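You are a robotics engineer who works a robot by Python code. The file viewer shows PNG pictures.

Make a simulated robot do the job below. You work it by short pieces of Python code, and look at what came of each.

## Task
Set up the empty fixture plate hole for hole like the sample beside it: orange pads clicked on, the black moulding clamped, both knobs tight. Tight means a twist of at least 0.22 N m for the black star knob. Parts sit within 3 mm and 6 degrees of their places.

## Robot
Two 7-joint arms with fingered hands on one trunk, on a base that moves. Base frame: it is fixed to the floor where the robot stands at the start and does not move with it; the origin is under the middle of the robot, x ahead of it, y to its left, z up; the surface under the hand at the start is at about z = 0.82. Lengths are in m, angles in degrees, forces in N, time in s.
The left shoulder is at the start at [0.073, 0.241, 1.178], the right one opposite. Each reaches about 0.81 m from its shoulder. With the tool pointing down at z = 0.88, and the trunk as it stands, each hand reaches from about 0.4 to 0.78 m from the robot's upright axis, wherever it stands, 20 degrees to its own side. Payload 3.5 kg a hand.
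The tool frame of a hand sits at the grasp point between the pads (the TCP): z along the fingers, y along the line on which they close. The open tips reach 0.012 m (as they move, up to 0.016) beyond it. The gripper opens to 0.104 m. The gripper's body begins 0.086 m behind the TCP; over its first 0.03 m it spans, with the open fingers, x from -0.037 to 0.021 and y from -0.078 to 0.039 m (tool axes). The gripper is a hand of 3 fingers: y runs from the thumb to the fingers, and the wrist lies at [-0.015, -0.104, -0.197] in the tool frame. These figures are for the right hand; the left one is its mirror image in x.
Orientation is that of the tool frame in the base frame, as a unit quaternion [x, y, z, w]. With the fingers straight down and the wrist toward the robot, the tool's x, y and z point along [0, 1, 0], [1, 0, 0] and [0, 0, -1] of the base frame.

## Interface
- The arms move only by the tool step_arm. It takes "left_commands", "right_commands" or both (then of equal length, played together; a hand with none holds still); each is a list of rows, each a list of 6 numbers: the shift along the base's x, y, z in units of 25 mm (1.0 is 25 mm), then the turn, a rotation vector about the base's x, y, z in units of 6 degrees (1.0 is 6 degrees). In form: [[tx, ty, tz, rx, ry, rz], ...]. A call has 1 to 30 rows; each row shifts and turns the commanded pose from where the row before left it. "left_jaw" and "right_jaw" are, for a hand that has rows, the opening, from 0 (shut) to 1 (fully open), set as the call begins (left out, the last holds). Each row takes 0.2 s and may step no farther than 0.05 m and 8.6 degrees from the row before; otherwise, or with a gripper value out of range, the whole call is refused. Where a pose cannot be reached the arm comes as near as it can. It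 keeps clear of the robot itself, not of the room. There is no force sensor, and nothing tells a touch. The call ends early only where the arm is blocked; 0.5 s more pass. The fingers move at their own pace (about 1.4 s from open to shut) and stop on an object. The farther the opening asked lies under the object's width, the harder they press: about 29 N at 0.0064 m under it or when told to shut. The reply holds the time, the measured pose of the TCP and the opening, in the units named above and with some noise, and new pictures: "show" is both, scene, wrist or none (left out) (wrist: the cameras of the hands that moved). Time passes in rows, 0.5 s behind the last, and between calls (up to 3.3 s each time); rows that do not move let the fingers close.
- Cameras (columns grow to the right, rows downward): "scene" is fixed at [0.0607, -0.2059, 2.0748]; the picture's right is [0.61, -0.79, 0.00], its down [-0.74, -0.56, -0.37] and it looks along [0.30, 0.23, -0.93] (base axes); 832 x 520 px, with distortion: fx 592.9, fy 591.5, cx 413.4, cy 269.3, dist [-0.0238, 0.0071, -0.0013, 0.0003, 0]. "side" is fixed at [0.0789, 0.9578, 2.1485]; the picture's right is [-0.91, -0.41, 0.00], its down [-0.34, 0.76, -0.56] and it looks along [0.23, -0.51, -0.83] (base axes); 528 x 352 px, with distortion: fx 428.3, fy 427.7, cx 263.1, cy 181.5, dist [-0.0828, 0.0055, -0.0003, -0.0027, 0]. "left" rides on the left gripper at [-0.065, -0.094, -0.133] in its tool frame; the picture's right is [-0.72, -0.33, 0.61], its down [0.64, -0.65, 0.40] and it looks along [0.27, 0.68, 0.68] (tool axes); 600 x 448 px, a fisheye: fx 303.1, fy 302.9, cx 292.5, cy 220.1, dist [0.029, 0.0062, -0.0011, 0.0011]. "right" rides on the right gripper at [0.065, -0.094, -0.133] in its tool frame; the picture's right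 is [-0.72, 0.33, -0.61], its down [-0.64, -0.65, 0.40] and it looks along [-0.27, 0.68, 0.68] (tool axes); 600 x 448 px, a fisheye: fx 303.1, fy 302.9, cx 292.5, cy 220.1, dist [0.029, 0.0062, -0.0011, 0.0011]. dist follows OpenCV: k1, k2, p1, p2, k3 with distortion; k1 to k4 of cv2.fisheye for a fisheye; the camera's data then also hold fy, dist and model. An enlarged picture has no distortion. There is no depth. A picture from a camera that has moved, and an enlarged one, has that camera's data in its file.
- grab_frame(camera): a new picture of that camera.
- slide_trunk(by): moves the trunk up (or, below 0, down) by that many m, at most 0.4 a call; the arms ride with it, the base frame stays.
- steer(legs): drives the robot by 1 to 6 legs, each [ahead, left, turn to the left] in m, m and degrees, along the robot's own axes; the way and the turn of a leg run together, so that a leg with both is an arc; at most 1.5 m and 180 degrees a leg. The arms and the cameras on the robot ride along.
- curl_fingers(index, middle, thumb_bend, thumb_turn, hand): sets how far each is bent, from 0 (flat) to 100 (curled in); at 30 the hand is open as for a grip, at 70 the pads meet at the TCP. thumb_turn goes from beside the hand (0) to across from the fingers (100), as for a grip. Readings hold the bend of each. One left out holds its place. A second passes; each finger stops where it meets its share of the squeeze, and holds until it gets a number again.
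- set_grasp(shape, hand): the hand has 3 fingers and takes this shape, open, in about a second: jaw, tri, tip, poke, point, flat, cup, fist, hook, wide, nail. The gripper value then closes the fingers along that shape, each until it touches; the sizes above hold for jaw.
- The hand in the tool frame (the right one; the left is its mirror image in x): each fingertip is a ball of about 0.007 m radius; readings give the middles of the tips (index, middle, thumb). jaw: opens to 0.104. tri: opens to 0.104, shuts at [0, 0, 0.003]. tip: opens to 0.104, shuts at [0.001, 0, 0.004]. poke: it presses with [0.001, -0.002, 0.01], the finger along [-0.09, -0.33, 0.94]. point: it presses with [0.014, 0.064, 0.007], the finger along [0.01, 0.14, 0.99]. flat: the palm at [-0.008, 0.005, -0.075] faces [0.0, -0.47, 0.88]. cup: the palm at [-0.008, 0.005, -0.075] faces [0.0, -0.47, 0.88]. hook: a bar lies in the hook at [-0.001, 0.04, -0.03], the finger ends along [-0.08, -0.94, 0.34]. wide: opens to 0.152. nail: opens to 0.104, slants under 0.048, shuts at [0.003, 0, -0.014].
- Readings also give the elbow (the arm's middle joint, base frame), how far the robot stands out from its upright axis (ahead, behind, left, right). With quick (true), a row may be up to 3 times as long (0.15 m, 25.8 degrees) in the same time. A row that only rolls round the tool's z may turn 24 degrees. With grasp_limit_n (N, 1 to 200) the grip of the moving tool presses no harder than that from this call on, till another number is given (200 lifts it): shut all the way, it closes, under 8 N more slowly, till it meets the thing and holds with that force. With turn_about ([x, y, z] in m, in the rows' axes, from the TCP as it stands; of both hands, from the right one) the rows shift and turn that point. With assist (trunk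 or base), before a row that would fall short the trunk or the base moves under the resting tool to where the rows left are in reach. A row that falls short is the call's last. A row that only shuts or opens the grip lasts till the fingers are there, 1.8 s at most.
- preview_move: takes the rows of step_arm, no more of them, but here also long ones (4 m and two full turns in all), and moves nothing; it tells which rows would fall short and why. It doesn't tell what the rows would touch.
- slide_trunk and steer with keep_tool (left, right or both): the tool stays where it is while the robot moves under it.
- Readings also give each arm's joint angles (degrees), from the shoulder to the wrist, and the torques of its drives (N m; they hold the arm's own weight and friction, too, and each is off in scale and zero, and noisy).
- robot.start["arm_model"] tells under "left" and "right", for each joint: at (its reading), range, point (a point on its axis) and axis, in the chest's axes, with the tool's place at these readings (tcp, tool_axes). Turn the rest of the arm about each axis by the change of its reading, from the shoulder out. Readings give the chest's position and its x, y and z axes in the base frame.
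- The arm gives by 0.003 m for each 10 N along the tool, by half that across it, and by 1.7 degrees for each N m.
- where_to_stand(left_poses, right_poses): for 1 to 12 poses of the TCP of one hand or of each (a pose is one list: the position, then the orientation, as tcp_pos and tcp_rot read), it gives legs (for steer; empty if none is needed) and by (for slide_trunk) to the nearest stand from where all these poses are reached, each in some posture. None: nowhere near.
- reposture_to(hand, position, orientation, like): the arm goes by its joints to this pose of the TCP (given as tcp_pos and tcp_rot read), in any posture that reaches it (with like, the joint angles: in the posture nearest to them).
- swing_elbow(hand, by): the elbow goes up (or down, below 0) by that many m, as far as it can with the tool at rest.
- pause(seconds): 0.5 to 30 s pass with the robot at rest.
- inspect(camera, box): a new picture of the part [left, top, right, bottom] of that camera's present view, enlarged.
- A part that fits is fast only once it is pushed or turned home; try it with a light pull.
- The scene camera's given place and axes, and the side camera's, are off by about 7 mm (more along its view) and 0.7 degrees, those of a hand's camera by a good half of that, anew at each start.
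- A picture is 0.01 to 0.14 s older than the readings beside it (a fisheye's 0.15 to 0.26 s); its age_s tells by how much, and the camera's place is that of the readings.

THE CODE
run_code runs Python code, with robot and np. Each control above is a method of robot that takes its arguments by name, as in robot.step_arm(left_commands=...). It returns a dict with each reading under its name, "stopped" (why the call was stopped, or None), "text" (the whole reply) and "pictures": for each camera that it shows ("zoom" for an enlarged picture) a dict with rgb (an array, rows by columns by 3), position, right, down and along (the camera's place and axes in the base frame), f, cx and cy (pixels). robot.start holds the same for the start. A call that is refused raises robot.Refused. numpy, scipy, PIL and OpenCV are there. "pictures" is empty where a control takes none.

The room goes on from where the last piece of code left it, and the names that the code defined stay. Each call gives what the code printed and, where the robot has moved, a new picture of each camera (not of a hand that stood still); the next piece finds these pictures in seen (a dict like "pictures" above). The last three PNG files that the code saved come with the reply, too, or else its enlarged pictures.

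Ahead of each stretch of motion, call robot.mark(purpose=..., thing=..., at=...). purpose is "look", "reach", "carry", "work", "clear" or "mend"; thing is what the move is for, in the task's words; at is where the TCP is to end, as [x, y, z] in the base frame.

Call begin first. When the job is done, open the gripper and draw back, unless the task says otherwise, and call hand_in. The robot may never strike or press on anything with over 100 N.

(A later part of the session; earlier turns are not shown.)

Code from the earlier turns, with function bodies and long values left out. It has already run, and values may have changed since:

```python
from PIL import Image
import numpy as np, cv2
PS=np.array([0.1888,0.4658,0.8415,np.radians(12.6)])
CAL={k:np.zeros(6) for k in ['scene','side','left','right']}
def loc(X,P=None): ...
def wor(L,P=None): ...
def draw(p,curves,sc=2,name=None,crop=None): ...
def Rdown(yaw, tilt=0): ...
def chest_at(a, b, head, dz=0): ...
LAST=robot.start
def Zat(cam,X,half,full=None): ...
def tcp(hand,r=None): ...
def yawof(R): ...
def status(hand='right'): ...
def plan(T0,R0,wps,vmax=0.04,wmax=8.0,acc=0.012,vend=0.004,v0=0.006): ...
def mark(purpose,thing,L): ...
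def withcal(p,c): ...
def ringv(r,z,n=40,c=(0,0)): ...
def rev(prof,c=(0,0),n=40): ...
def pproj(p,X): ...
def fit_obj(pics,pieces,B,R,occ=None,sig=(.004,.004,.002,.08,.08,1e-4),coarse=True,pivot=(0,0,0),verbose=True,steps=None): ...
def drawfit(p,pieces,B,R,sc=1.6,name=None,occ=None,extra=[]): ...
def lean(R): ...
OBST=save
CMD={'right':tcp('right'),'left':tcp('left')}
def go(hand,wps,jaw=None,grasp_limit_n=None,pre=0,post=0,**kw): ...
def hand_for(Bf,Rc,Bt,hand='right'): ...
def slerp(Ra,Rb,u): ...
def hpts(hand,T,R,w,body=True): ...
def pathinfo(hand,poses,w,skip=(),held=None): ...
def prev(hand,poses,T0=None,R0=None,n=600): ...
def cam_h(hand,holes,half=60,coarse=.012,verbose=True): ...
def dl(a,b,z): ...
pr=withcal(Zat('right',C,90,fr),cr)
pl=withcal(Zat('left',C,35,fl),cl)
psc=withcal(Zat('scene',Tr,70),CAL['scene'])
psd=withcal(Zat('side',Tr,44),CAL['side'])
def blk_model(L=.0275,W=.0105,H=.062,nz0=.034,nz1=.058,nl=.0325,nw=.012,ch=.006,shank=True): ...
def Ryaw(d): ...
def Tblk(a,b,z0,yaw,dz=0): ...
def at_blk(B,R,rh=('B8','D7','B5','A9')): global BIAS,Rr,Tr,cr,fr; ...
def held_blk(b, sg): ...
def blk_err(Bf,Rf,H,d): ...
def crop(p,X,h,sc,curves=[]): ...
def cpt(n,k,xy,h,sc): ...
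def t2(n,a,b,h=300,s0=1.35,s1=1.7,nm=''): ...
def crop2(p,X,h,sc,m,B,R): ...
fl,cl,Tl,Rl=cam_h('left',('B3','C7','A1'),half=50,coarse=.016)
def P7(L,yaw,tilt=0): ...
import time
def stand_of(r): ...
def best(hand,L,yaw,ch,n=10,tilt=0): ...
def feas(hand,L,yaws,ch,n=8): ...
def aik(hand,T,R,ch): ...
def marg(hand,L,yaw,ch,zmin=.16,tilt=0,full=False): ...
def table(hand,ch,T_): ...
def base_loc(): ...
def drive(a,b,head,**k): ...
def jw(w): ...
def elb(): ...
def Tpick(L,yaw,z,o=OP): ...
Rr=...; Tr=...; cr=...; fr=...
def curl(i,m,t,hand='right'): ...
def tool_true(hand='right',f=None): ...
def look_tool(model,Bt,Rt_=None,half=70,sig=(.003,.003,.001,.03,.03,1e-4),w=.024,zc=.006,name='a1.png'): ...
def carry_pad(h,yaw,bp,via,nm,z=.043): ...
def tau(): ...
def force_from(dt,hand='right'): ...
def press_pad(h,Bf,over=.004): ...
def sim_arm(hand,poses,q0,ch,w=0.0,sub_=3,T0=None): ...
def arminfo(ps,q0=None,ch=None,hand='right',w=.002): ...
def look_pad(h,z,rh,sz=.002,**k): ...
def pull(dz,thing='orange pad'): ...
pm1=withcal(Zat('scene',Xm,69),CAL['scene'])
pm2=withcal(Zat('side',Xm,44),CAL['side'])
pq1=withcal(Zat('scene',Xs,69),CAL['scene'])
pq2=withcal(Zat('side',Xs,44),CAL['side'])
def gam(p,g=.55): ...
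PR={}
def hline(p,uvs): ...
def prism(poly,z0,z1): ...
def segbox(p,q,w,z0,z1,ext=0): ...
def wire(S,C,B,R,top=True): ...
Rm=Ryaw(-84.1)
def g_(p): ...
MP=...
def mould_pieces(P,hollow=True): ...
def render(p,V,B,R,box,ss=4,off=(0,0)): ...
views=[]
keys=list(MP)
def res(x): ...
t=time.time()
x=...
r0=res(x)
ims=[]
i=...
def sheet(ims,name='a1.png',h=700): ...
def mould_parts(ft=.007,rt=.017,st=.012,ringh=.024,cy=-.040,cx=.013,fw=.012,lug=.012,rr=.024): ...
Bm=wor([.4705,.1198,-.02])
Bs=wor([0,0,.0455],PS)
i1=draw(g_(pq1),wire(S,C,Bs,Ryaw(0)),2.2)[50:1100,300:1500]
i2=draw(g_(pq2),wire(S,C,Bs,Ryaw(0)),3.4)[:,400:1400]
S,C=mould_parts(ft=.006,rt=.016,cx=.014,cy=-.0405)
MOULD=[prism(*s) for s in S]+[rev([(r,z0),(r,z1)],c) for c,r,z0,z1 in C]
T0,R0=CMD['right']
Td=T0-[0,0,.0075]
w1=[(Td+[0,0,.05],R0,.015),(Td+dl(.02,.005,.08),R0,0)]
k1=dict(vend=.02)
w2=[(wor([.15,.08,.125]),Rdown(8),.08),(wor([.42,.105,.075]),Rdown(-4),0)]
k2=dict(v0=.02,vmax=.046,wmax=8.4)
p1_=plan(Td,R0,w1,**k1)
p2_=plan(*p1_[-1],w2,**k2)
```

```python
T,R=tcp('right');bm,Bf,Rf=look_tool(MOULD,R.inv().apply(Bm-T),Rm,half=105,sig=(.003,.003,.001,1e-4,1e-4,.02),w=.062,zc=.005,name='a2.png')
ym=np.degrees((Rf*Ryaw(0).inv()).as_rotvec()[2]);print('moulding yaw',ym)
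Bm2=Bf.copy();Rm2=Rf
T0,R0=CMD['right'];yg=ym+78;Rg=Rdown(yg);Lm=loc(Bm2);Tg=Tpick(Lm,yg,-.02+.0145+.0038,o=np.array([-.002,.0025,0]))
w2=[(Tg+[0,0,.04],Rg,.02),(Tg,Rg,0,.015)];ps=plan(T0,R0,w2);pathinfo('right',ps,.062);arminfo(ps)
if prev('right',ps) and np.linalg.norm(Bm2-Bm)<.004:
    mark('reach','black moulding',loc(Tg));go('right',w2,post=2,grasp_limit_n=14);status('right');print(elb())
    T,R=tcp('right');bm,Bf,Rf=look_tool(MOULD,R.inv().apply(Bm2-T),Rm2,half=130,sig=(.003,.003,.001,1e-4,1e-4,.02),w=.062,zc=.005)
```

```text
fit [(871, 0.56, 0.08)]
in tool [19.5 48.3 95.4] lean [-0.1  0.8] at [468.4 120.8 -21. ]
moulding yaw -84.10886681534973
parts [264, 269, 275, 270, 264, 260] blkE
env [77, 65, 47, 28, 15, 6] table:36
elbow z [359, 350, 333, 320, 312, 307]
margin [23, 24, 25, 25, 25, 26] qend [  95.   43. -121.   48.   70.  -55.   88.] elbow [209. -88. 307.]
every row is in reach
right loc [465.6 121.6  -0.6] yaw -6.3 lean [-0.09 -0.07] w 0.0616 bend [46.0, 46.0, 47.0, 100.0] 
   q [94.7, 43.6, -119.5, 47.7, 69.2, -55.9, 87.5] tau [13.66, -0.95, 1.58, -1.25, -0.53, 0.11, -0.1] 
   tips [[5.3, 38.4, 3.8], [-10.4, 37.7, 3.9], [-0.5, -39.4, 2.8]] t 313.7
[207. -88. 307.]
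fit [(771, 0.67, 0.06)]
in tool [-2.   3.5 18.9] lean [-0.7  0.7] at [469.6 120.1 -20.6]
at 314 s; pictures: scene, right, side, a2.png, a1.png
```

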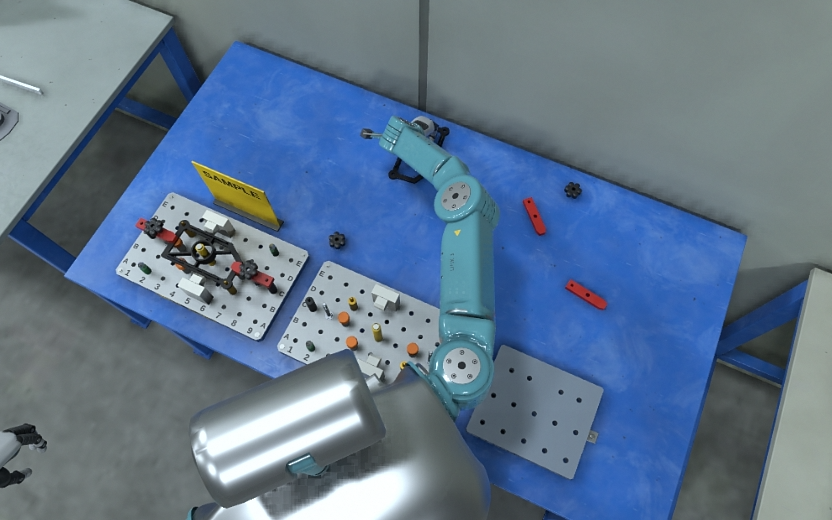

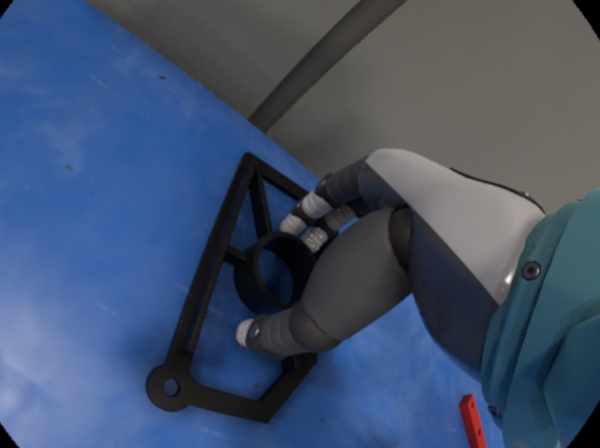

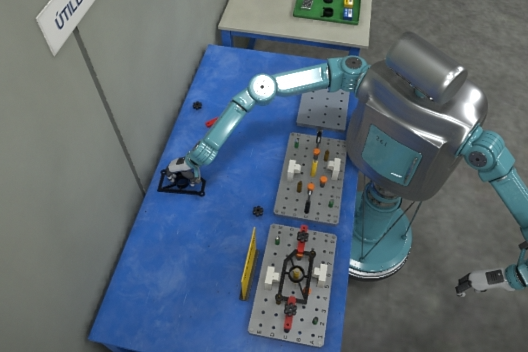

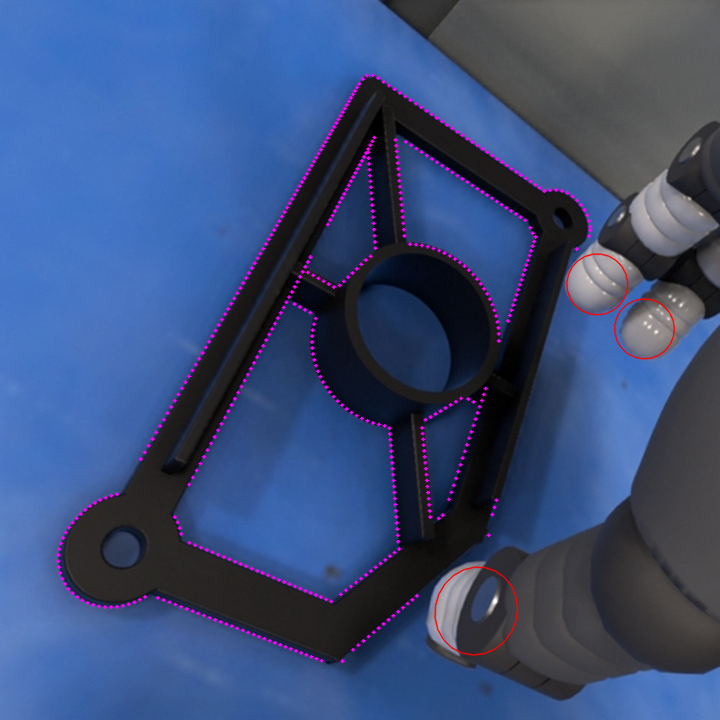

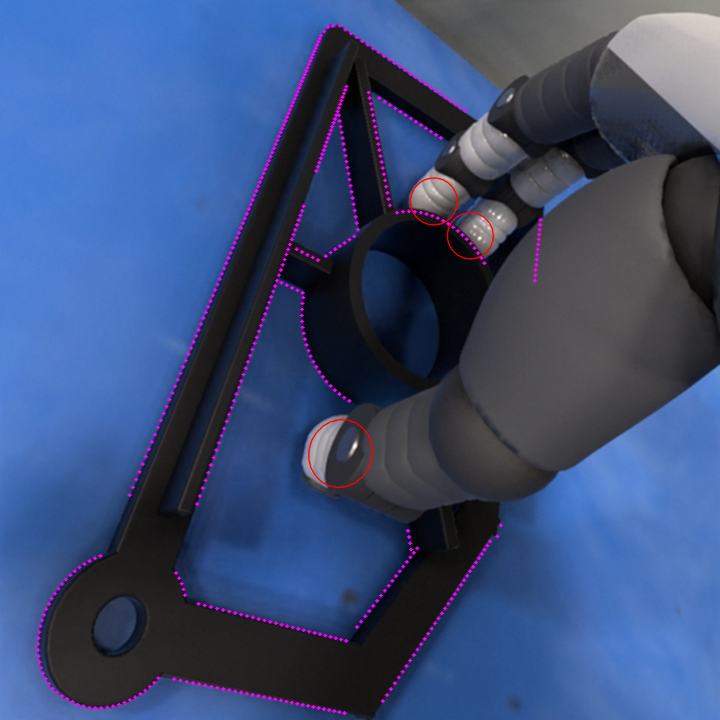

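```python
curl(54.5,55,63)
T,R=tcp('right');bm,Bf,Rf=look_tool(MOULD,np.array([-.002,.0035,.0189]),Rm2,half=130,sig=(.003,.003,.001,.02,.02,.03),w=.046,zc=.005)
print('yaw',np.degrees((Rf*Ryaw(0).inv()).as_rotvec()))
```

```text
right loc [465.6 121.7  -0.1] yaw -6.3 lean [-0.16  0.03] w 0.0418 bend [52.0, 52.0, 63.0, 100.0] 
   q [94.7, 43.6, -119.4, 47.6, 69.4, -55.9, 87.3] tau [12.87, -1.09, 1.55, -1.36, -0.23, -0.2, -0.35] 
   tips [[5.7, 29.6, 4.9], [-11.5, 29.6, 5.4], [1.3, -27.5, 5.1]] t 315.0
fit [(773, 0.69, 0.06)]
in tool [-1.9  2.  19.4] lean [-0.4  0.1] at [467.3 121.4 -20.5]
yaw [  0.2904  -0.3413 -84.9453]
at 315 s; pictures: scene, right, side, a1.png
```

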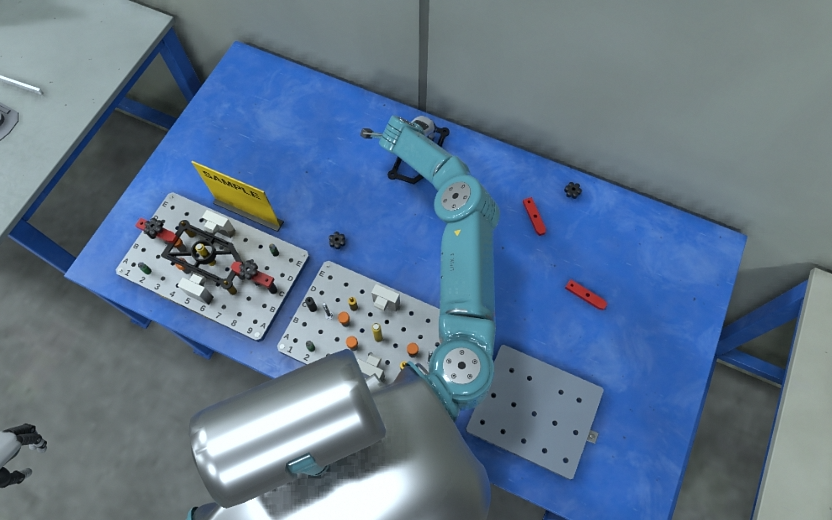

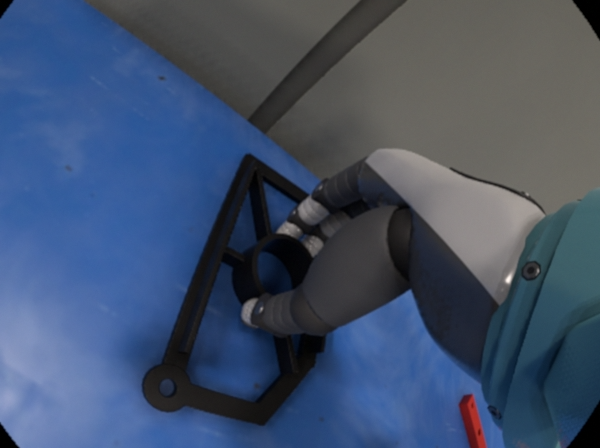

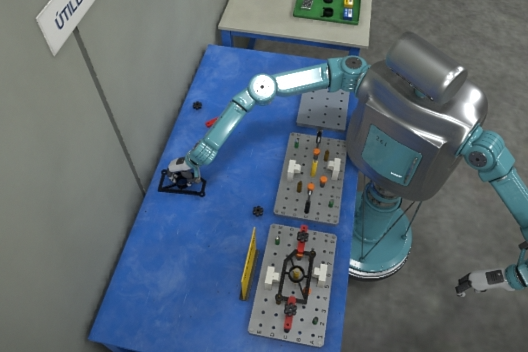

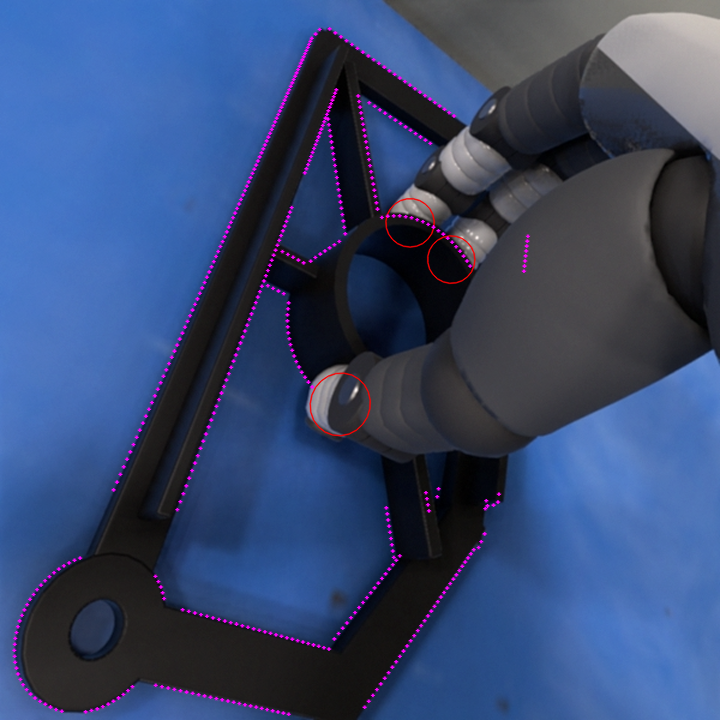

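```python
status('right'); print(base_loc(),LAST['clock'])
T2={'mould':[((0,0,65),78),((0,0,125),78)],
 'bar1':[((420,-202,-8),-47)],'bar2':[((286,-377,-8),-10)],'bar2r':[((286,-377,-8),170)],
 'C9_180':[((0,-120,62),180),((0,-120,105),180)],'C9_0':[((0,-120,62),0),((0,-120,105),0)],'C1_0':[((0,120,62),0),((0,120,105),0)],
 'knob1':[((169,190,-2),60)],'knob2':[((521,-260,-2),10)]}
def krange(L,ch,mm=8):
    ys=np.arange(-120,271,10);ok=[marg('right',L,y,ch)>=mm for y in ys];runs=[];s=None
    for y,o in zip(list(ys)+[999],ok+[False]):
        if o and s is None:s=y
        if not o and s is not None:runs.append((int(s),int(p_)));s=None
        p_=y
    return runs
for hd in(45,60,75,90):
    for sb in(-400,-430,-460,-500):
        t_=np.radians(hd);b=sb-(71*np.sin(t_)-241*np.cos(t_));ch=chest_at(-.320,b/1000,hd)
        print(hd,sb,int(b),' '.join('%s:%d'%(k,min(marg('right',L,y,ch) for L,y in v)) for k,v in T2.items()),'C8',krange((0,-120,88),ch),'C2',krange((0,120,88),ch))
```

```text
right loc [465.6 121.7  -0.1] yaw -6.3 lean [-0.16  0.03] w 0.0418 bend [52.0, 52.0, 63.0, 100.0] 
   q [94.7, 43.6, -119.4, 47.6, 69.4, -55.9, 87.3] tau [12.87, -1.09, 1.55, -1.36, -0.23, -0.2, -0.35] 
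   tips [[5.7, 29.6, 4.9], [-11.5, 29.6, 5.4], [1.3, -27.5, 5.1]] t 315.0
(-315, -138, np.float64(59.7)) 315.0
45 -400 -279 mould:17 bar1:33 bar2:19 bar2r:26 C9_180:29 C9_0:7 C1_0:10 knob1:23 knob2:45 C8 [(-120, 0), (130, 270)] C2 [(0, 180)]
45 -430 -309 mould:23 bar1:33 bar2:20 bar2r:27 C9_180:36 C9_0:14 C1_0:4 knob1:-1 knob2:41 C8 [(-120, 10), (110, 270)] C2 [(10, 160)]
45 -460 -339 mould:31 bar1:34 bar2:22 bar2r:27 C9_180:43 C9_0:21 C1_0:-1 knob1:-1 knob2:34 C8 [(-120, 30), (100, 270)] C2 [(30, 150)]
45 -500 -379 mould:40 bar1:-1 bar2:25 bar2r:28 C9_180:44 C9_0:23 C1_0:-1 knob1:-1 knob2:16 C8 [(-120, 270)] C2 [(50, 120)]
60 -400 -340 mould:15 bar1:32 bar2:14 bar2r:35 C9_180:26 C9_0:7 C1_0:19 knob1:38 knob2:57 C8 [(-120, 0), (140, 270)] C2 [(-30, 180)]
60 -430 -370 mould:22 bar1:31 bar2:15 bar2r:30 C9_180:33 C9_0:14 C1_0:15 knob1:14 knob2:54 C8 [(-120, 10), (120, 270)] C2 [(-10, 170)]
60 -460 -400 mould:29 bar1:32 bar2:17 bar2r:30 C9_180:40 C9_0:21 C1_0:6 knob1:-1 knob2:49 C8 [(-120, 30), (100, 270)] C2 [(10, 150)]
60 -500 -440 mould:40 bar1:28 bar2:20 bar2r:32 C9_180:46 C9_0:23 C1_0:-1 knob1:-1 knob2:41 C8 [(-120, 270)] C2 [(30, 130)]
75 -400 -406 mould:15 bar1:33 bar2:13 bar2r:43 C9_180:25 C9_0:8 C1_0:23 knob1:46 knob2:61 C8 [(-120, 0), (140, 270)] C2 [(-40, 180)]
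75 -430 -436 mould:22 bar1:34 bar2:14 bar2r:43 C9_180:32 C9_0:14 C1_0:23 knob1:20 knob2:57 C8 [(-120, 10), (120, 270)] C2 [(-20, 170)]
75 -460 -466 mould:29 bar1:35 bar2:15 bar2r:44 C9_180:39 C9_0:19 C1_0:19 knob1:-1 knob2:53 C8 [(-120, 30), (110, 270)] C2 [(0, 150)]
75 -500 -506 mould:40 bar1:33 bar2:19 bar2r:40 C9_180:46 C9_0:20 C1_0:-1 knob1:-1 knob2:45 C8 [(-120, 270)] C2 [(20, 130)]
90 -400 -471 mould:16 bar1:46 bar2:14 bar2r:38 C9_180:27 C9_0:8 C1_0:21 knob1:43 knob2:53 C8 [(-120, 0), (130, 270)] C2 [(-40, 180)]
90 -430 -501 mould:23 bar1:47 bar2:16 bar2r:40 C9_180:33 C9_0:14 C1_0:22 knob1:-1 knob2:53 C8 [(-120, 10), (120, 270)] C2 [(-20, 160)]
90 -460 -531 mould:30 bar1:46 bar2:17 bar2r:42 C9_180:40 C9_0:14 C1_0:24 knob1:-1 knob2:48 C8 [(-120, 30), (100, 270)] C2 [(0, 150)]
90 -500 -571 mould:40 bar1:25 bar2:20 bar2r:43 C9_180:43 C9_0:17 C1_0:-1 knob1:-1 knob2:39 C8 [(-120, 270)] C2 [(20, 130)]
at 315 s; pictures: none, as the robot has not moved
```

```python
T0,R0=CMD['right'];Tr_,Rr_=tcp('right')
bm=np.array([-.0019,.002,.0194]);RmT=Rr_.inv()*Ryaw(-84.6)     # moulding in the tool frame
Pm=np.concatenate([np.linspace(a_,b_,8) for a_,b_ in(([-.04,-.08,.003],[-.04,.08,.003]),([-.04,.08,.003],[.04,.08,.003]),([.04,.08,.003],[.04,-.04,.003]),([.04,-.04,.003],[.014,-.08,.003]),([.014,-.08,.003],[-.04,-.08,.003]),([-.04,.08,.003],[-.01,.02,.003]),([.01,-.02,.003],[.027,-.053,.003]))]+[ringv(.022,.003,12,(0,0))])
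hm=(bm+RmT.apply(Pm),np.full(len(Pm),.004))
w1=[(T0+[0,0,.04],R0,.025,.015),(wor([.28,.072,.115]),Rdown(30),0)];ps=plan(T0,R0,w1);pathinfo('right',ps,.042,held=hm);q=arminfo(ps)
if prev('right',ps):
    mark('carry','black moulding',[0,0,.065]);go('right',w1);status('right');print(elb())
    drive(-.320,-.358,60,keep_tool='right');status('right');print(elb())
    T,R=tcp('right');bm,Bf,Rf=look_tool(MOULD,bm,R*RmT,half=130,sig=(.002,.002,.002,.03,.03,.03),w=.046,zc=.005)
    print('rot',np.degrees((Rf*(R*RmT).inv()).as_rotvec()))
```

```text
parts [265, 271, 271, 255, 239, 220, 200, 180, 167, 162] blkE
env [17, 31, 49, 62, 75, 89, 102, 113, 120, 123] table:36
held [8, 22, 40, 53, 67, 80, 94, 104, 111, 108] table:0
elbow z [311, 320, 334, 348, 357, 360, 360, 359, 357, 356]
margin [27, 27, 27, 25, 25, 25, 25, 25, 25, 23] qend [ 121.   78. -120.  120.   53.  -71.   80.] elbow [ 220. -269.  356.]
every row is in reach
right loc [279.9  71.1 116.2] yaw 30.0 lean [0. 0.] w 0.0417 bend [53.0, 53.0, 63.0, 100.0] 
   q [119.2, 78.6, -117.5, 120.6, 53.0, -71.8, 79.5] tau [8.19, -5.11, 4.06, 0.37, -0.49, 0.08, -0.2] 
   tips [[6.4, 29.6, 5.5], [-10.7, 29.7, 4.6], [-0.1, -28.0, 4.3]] t 317.3
[ 220. -266.  353.]
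leg [-0.192 -0.106  0.267]
base (-320, -357, np.float64(59.7)) clock: 322.5 | left_tcp_pos: [-0.2599, 0.1447, 1.011] | left_tcp_rot: [0.558, 0.83, -0.002, 0.0] | left_gripper_width: 0.0265 | left_shape: jaw | left_bend: [59.0, 59.0, 60.0, 100.0] | left_fingertips: [[-0.0062,
right loc [279.5  70.6 115.1] yaw 30.0 lean [0.16 0.02] w 0.0417 bend [53.0, 53.0, 63.0, 100.0] 
   q [109.0, 35.8, -112.8, 72.6, 66.1, -63.5, 76.5] tau [16.05, -1.82, 3.34, -0.72, -0.59, 0.15, -0.12] 
   tips [[6.4, 29.6, 5.5], [-10.7, 29.7, 4.6], [-0.1, -28.0, 4.3]] t 322.5
[ 185. -269.  368.]
fit [(762, 0.64, 0.06)]
in tool [-3.5  1.6 19.8] lean [-3.9  0.9] at [282.5  68.   94.6]
rot [-0.2752 -3.7649  1.7022]
at 322 s; pictures: scene, right, left, side, a1.png
```

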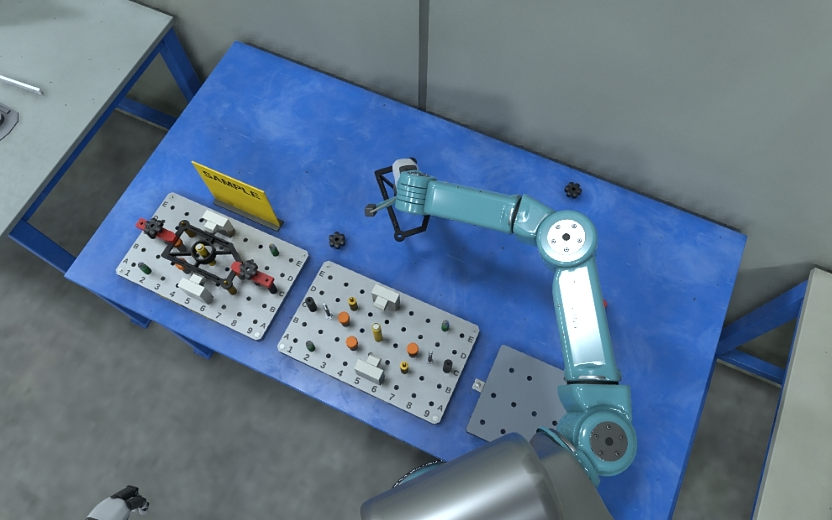

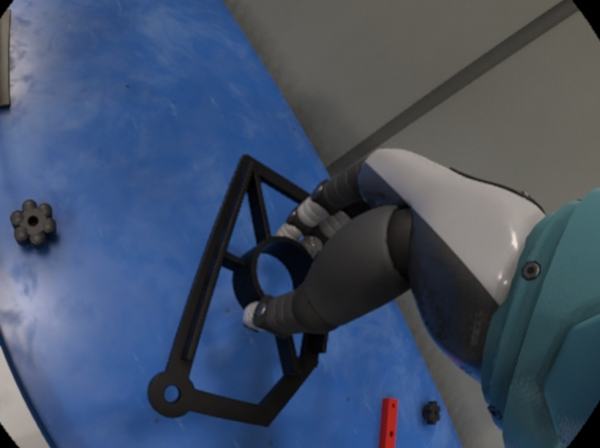

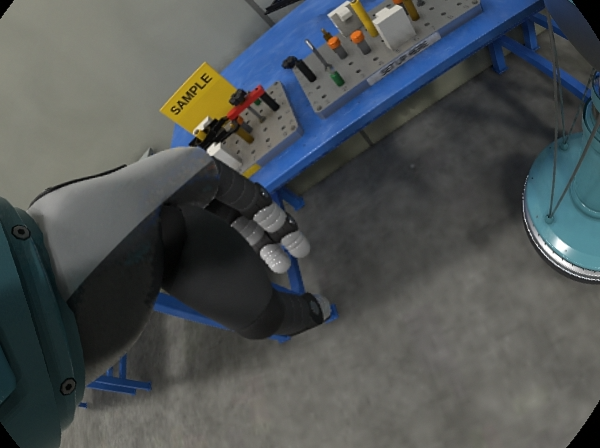

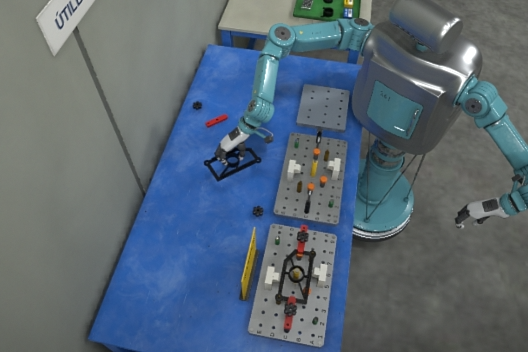

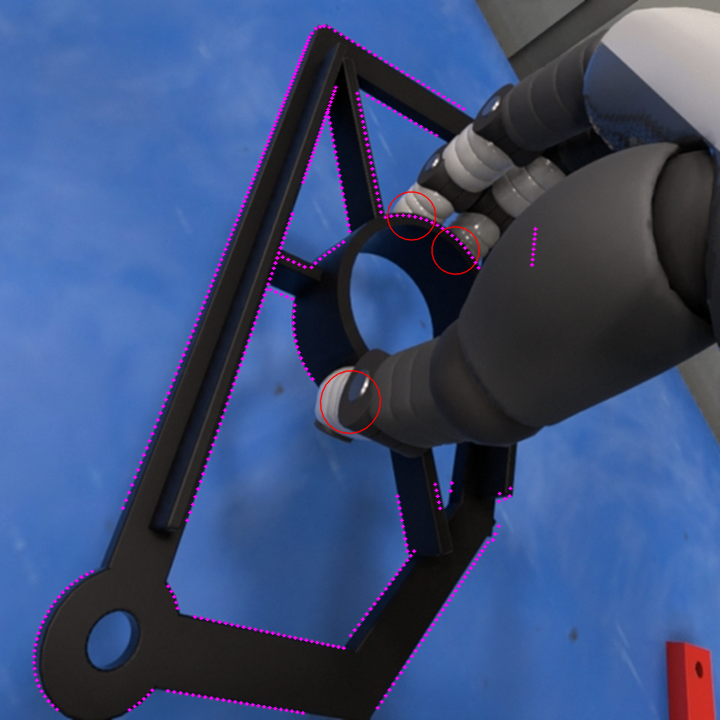

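```python
f,c,Tt_,Rt_=tool_true();RmT=Rt_.inv()*Rf;hm=(bm+RmT.apply(Pm),np.full(len(Pm),.004))
T0,R0=CMD['right'];Rt=Ryaw(0)*RmT.inv();Tt=wor([0,0,.072])-Rt.apply(bm)
print(yawof(Rt),lean(Rt))
w1=[(Tt+dl(.06,.012,.042),slerp(R0,Rt,.9),.04),(Tt+[0,0,.042],Rt,.012,.025),(Tt,Rt,0,.012)];ps=plan(T0,R0,w1);pathinfo('right',ps,.042,held=hm);q=arminfo(ps,w=.05)
def look_mould(z,R=None,cams='rlsc',sig=(.002,.002,.003,.03,.03,.03)):
    global fr,cr,Tr,Rr,fl,cl,pr,pl,psd,psc
    fr,cr,Tr,Rr=cam_h('right',('B5','B6','A7','C6','B8','A4'));fl,cl,_,_=cam_h('left',('B3','D4','A8'),half=50,coarse=.016)
    B=wor([0,0,z]);P={}
    pr=P['r']=withcal(Zat('right',B+dl(-.015,-.02,0),140,fr),cr);pl=P['l']=withcal(Zat('left',B,62,fl),cl);psd=P['s']=withcal(Zat('side',B,48),CAL['side']);psc=P['c']=withcal(Zat('scene',B,75),CAL['scene'])
    occ=hpts('right',Tr,Rr,.046,False);Bf,Rf,_=fit_obj([P[c] for c in cams],MOULD,B,Ryaw(0) if R is None else R,occ,sig=sig,pivot=(0,0,.014))
    print('centre',(loc(Bf)*1000).round(1),'rot',np.degrees((Ryaw(0).inv()*Rf).as_rotvec()).round(2),'lugs',[(loc(Bf+Rf.apply(v))*1000).round(1) for v in([.04,.08,0],[-.04,-.08,0])],'true-cmd',((loc(Tr)-loc(CMD['right'][0]))*1000).round(1))
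    sheet([drawfit(g_(pr),MOULD,Bf,Rf,1.5,None,occ),drawfit(g_(pl),MOULD,Bf,Rf,1.5,None,occ)],'a1.png',h=900)
    sheet([drawfit(g_(psd),MOULD,Bf,Rf,2.5,None,occ)[:,300:1020],drawfit(g_(psc),MOULD,Bf,Rf,1.7,None,occ)[:,200:1250]],'a2.png',h=880);return Bf,Rf
if prev('right',ps):
    go('right',w1,post=2);status('right');print(elb());Bf,Rf=look_mould(.072)
```

```text
76.59689034915147 [-3.3603 -2.1524]
parts [152, 134, 107, 80, 61, 58, 57, 43, 38, 30, 22, 15, 12] yellow
env [124, 126, 128, 119, 116, 117, 119, 120, 120, 111, 99, 87, 78] plate:18
held [98, 80, 57, 41, 43, 47, 30, 23, 23, 21, 14, 9, 9] gold1
elbow z [367, 367, 367, 367, 366, 365, 364, 363, 362, 355, 346, 338, 331]
margin [36, 37, 39, 41, 38, 32, 27, 24, 22, 20, 20, 21, 21] qend [ 99.  41. -99. 123.  53. -68.  75.] elbow [ 198. -291.  331.]
every row is in reach
right loc [-0.7 -0.2 91. ] yaw 76.8 lean [-3.29 -2.07] w 0.0415 bend [53.0, 53.0, 63.0, 100.0] 
   q [109.9, 39.1, -111.8, 122.8, 54.8, -60.0, 80.5] tau [12.37, -1.2, 3.83, 0.37, -0.46, 0.1, -0.14] 
   tips [[6.4, 29.6, 5.5], [-10.7, 29.7, 4.6], [-0.1, -28.0, 4.3]] t 325.7
[ 196. -287.  374.]
right holes 14 rms mm 0.038 dcal [-0.01  0.82 -0.6 ] [ 0.03 -0.    0.03]
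left holes 17 rms mm 0.060 dcal [-0.07 -0.84  0.15] [-0.05 -0.04  0.07]
fit [(649, 0.46, 0.14), (273, 0.69, 0.04), (356, 0.36, -0.09), (590, 0.65, 0.09)]
centre [ 1.1 -0.4 72.1] rot [-0.84  1.91 -0.17] lugs [array([41.3, 79.4, 69.6]), array([-39.1, -80.3,  74.6])] true-cmd [ 1.6 -0.7 -0.8]
at 326 s; pictures: scene, right, side, a1.png, a2.png
```

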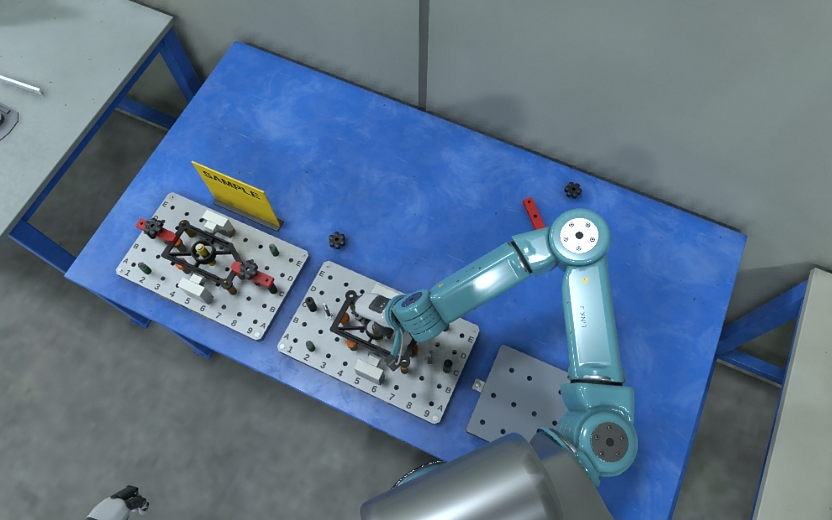

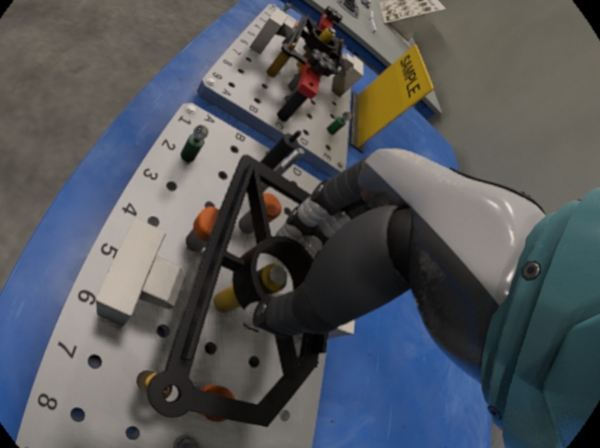

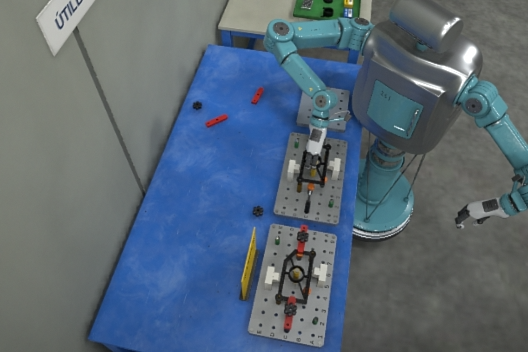

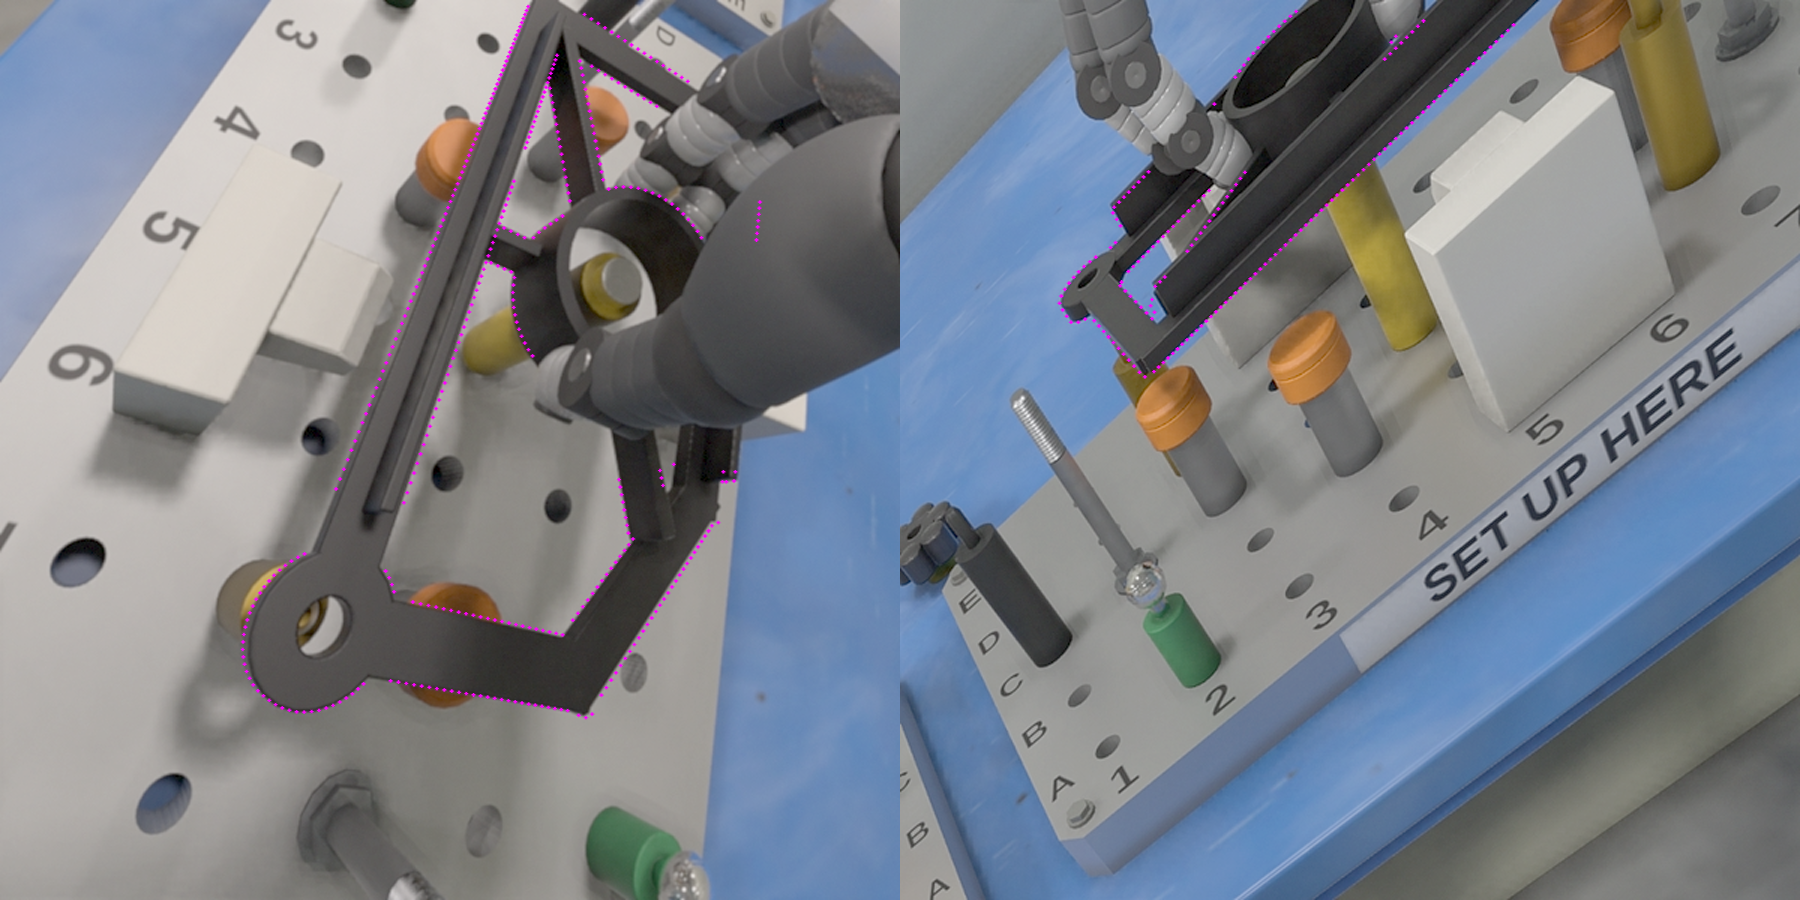

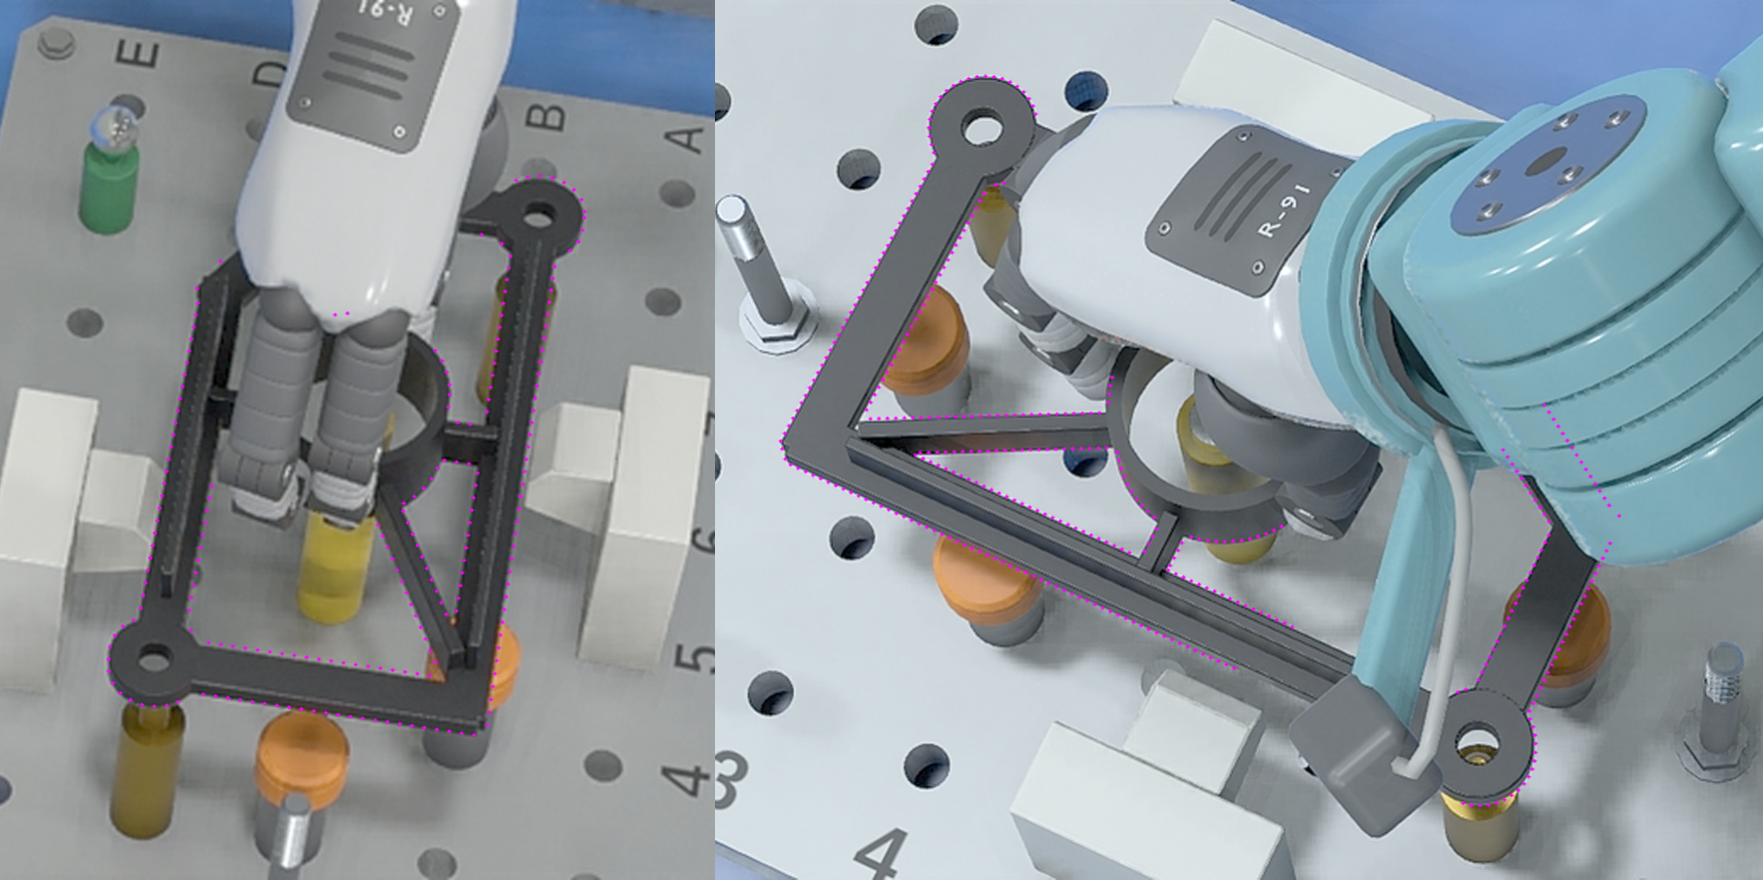

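```python
Rc=Ryaw(0)*Rf.inv();H=wor([0,0,.0455])
Ta,Ra=hand_for(Bf,Rc,wor([0,0,.066]));Tb=Ta-[0,0,.066-.0455+.002]
wps=[(Ta,Ra,0,.005),(Ta-[0,0,.008],Ra,0,.0036),(Tb,Ra,0,.005)];kw=dict(v0=.004,vend=.003,vmax=.012,wmax=8)
ps=plan(*CMD['right'],wps,**kw);pathinfo('right',ps,.042);arminfo(ps,w=.1)
if prev('right',ps):
    t0=tau();mark('carry','black moulding',loc(Tb));go('right',wps,post=2,**kw);status('right');print('force',force_from(tau()-t0),'cmd',loc(CMD['right'][0])*1000)
    Bf,Rf=look_mould(.0455)
```

```text
parts [11, 11, 11, 11, 11, 11, 11] yellow
env [74, 71, 68, 64, 59, 55, 50] plate:18
elbow z [362, 351, 342, 333, 324, 316, 309]
margin [20, 20, 20, 20, 20, 20, 21] qend [  94.   40. -100.  123.   46.  -69.   76.] elbow [ 196. -286.  310.]
every row is in reach
right loc [-2.6 -0.7 65.5] yaw 76.6 lean [-1.42 -1.08] w 0.0415 bend [53.0, 53.0, 63.0, 100.0] 
   q [105.9, 37.5, -113.0, 122.7, 47.2, -61.3, 84.0] tau [10.76, -1.21, 2.82, 0.34, -0.17, -0.01, -0.22] 
   tips [[6.3, 27.5, 5.1], [-10.7, 29.7, 4.6], [-0.1, -28.0, 4.3]] t 327.6
force (array([-0.1581,  0.2819, -3.7294]), np.float64(-3.5220882837733076)) cmd [-4.3925  0.1799 63.2464]
right holes 9 rms mm 0.036 dcal [0.76 1.5  0.41] [-0.03  0.22 -0.12]
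left holes 15 rms mm 0.033 dcal [-0.48 -0.46  0.92] [-0.04  0.01  0.04]
fit [(598, 0.41, 0.19), (297, 0.36, 0.13), (348, 0.47, 0.17), (598, 0.58, 0.09)]
centre [-0.5  0.  46.2] rot [-0.   -0.02  0.06] lugs [array([39.4, 80.1, 46.2]), array([-40.4, -80. ,  46.2])] true-cmd [ 1.  -0.2  1.5]
at 328 s; pictures: scene, right, side, a1.png, a2.png
```

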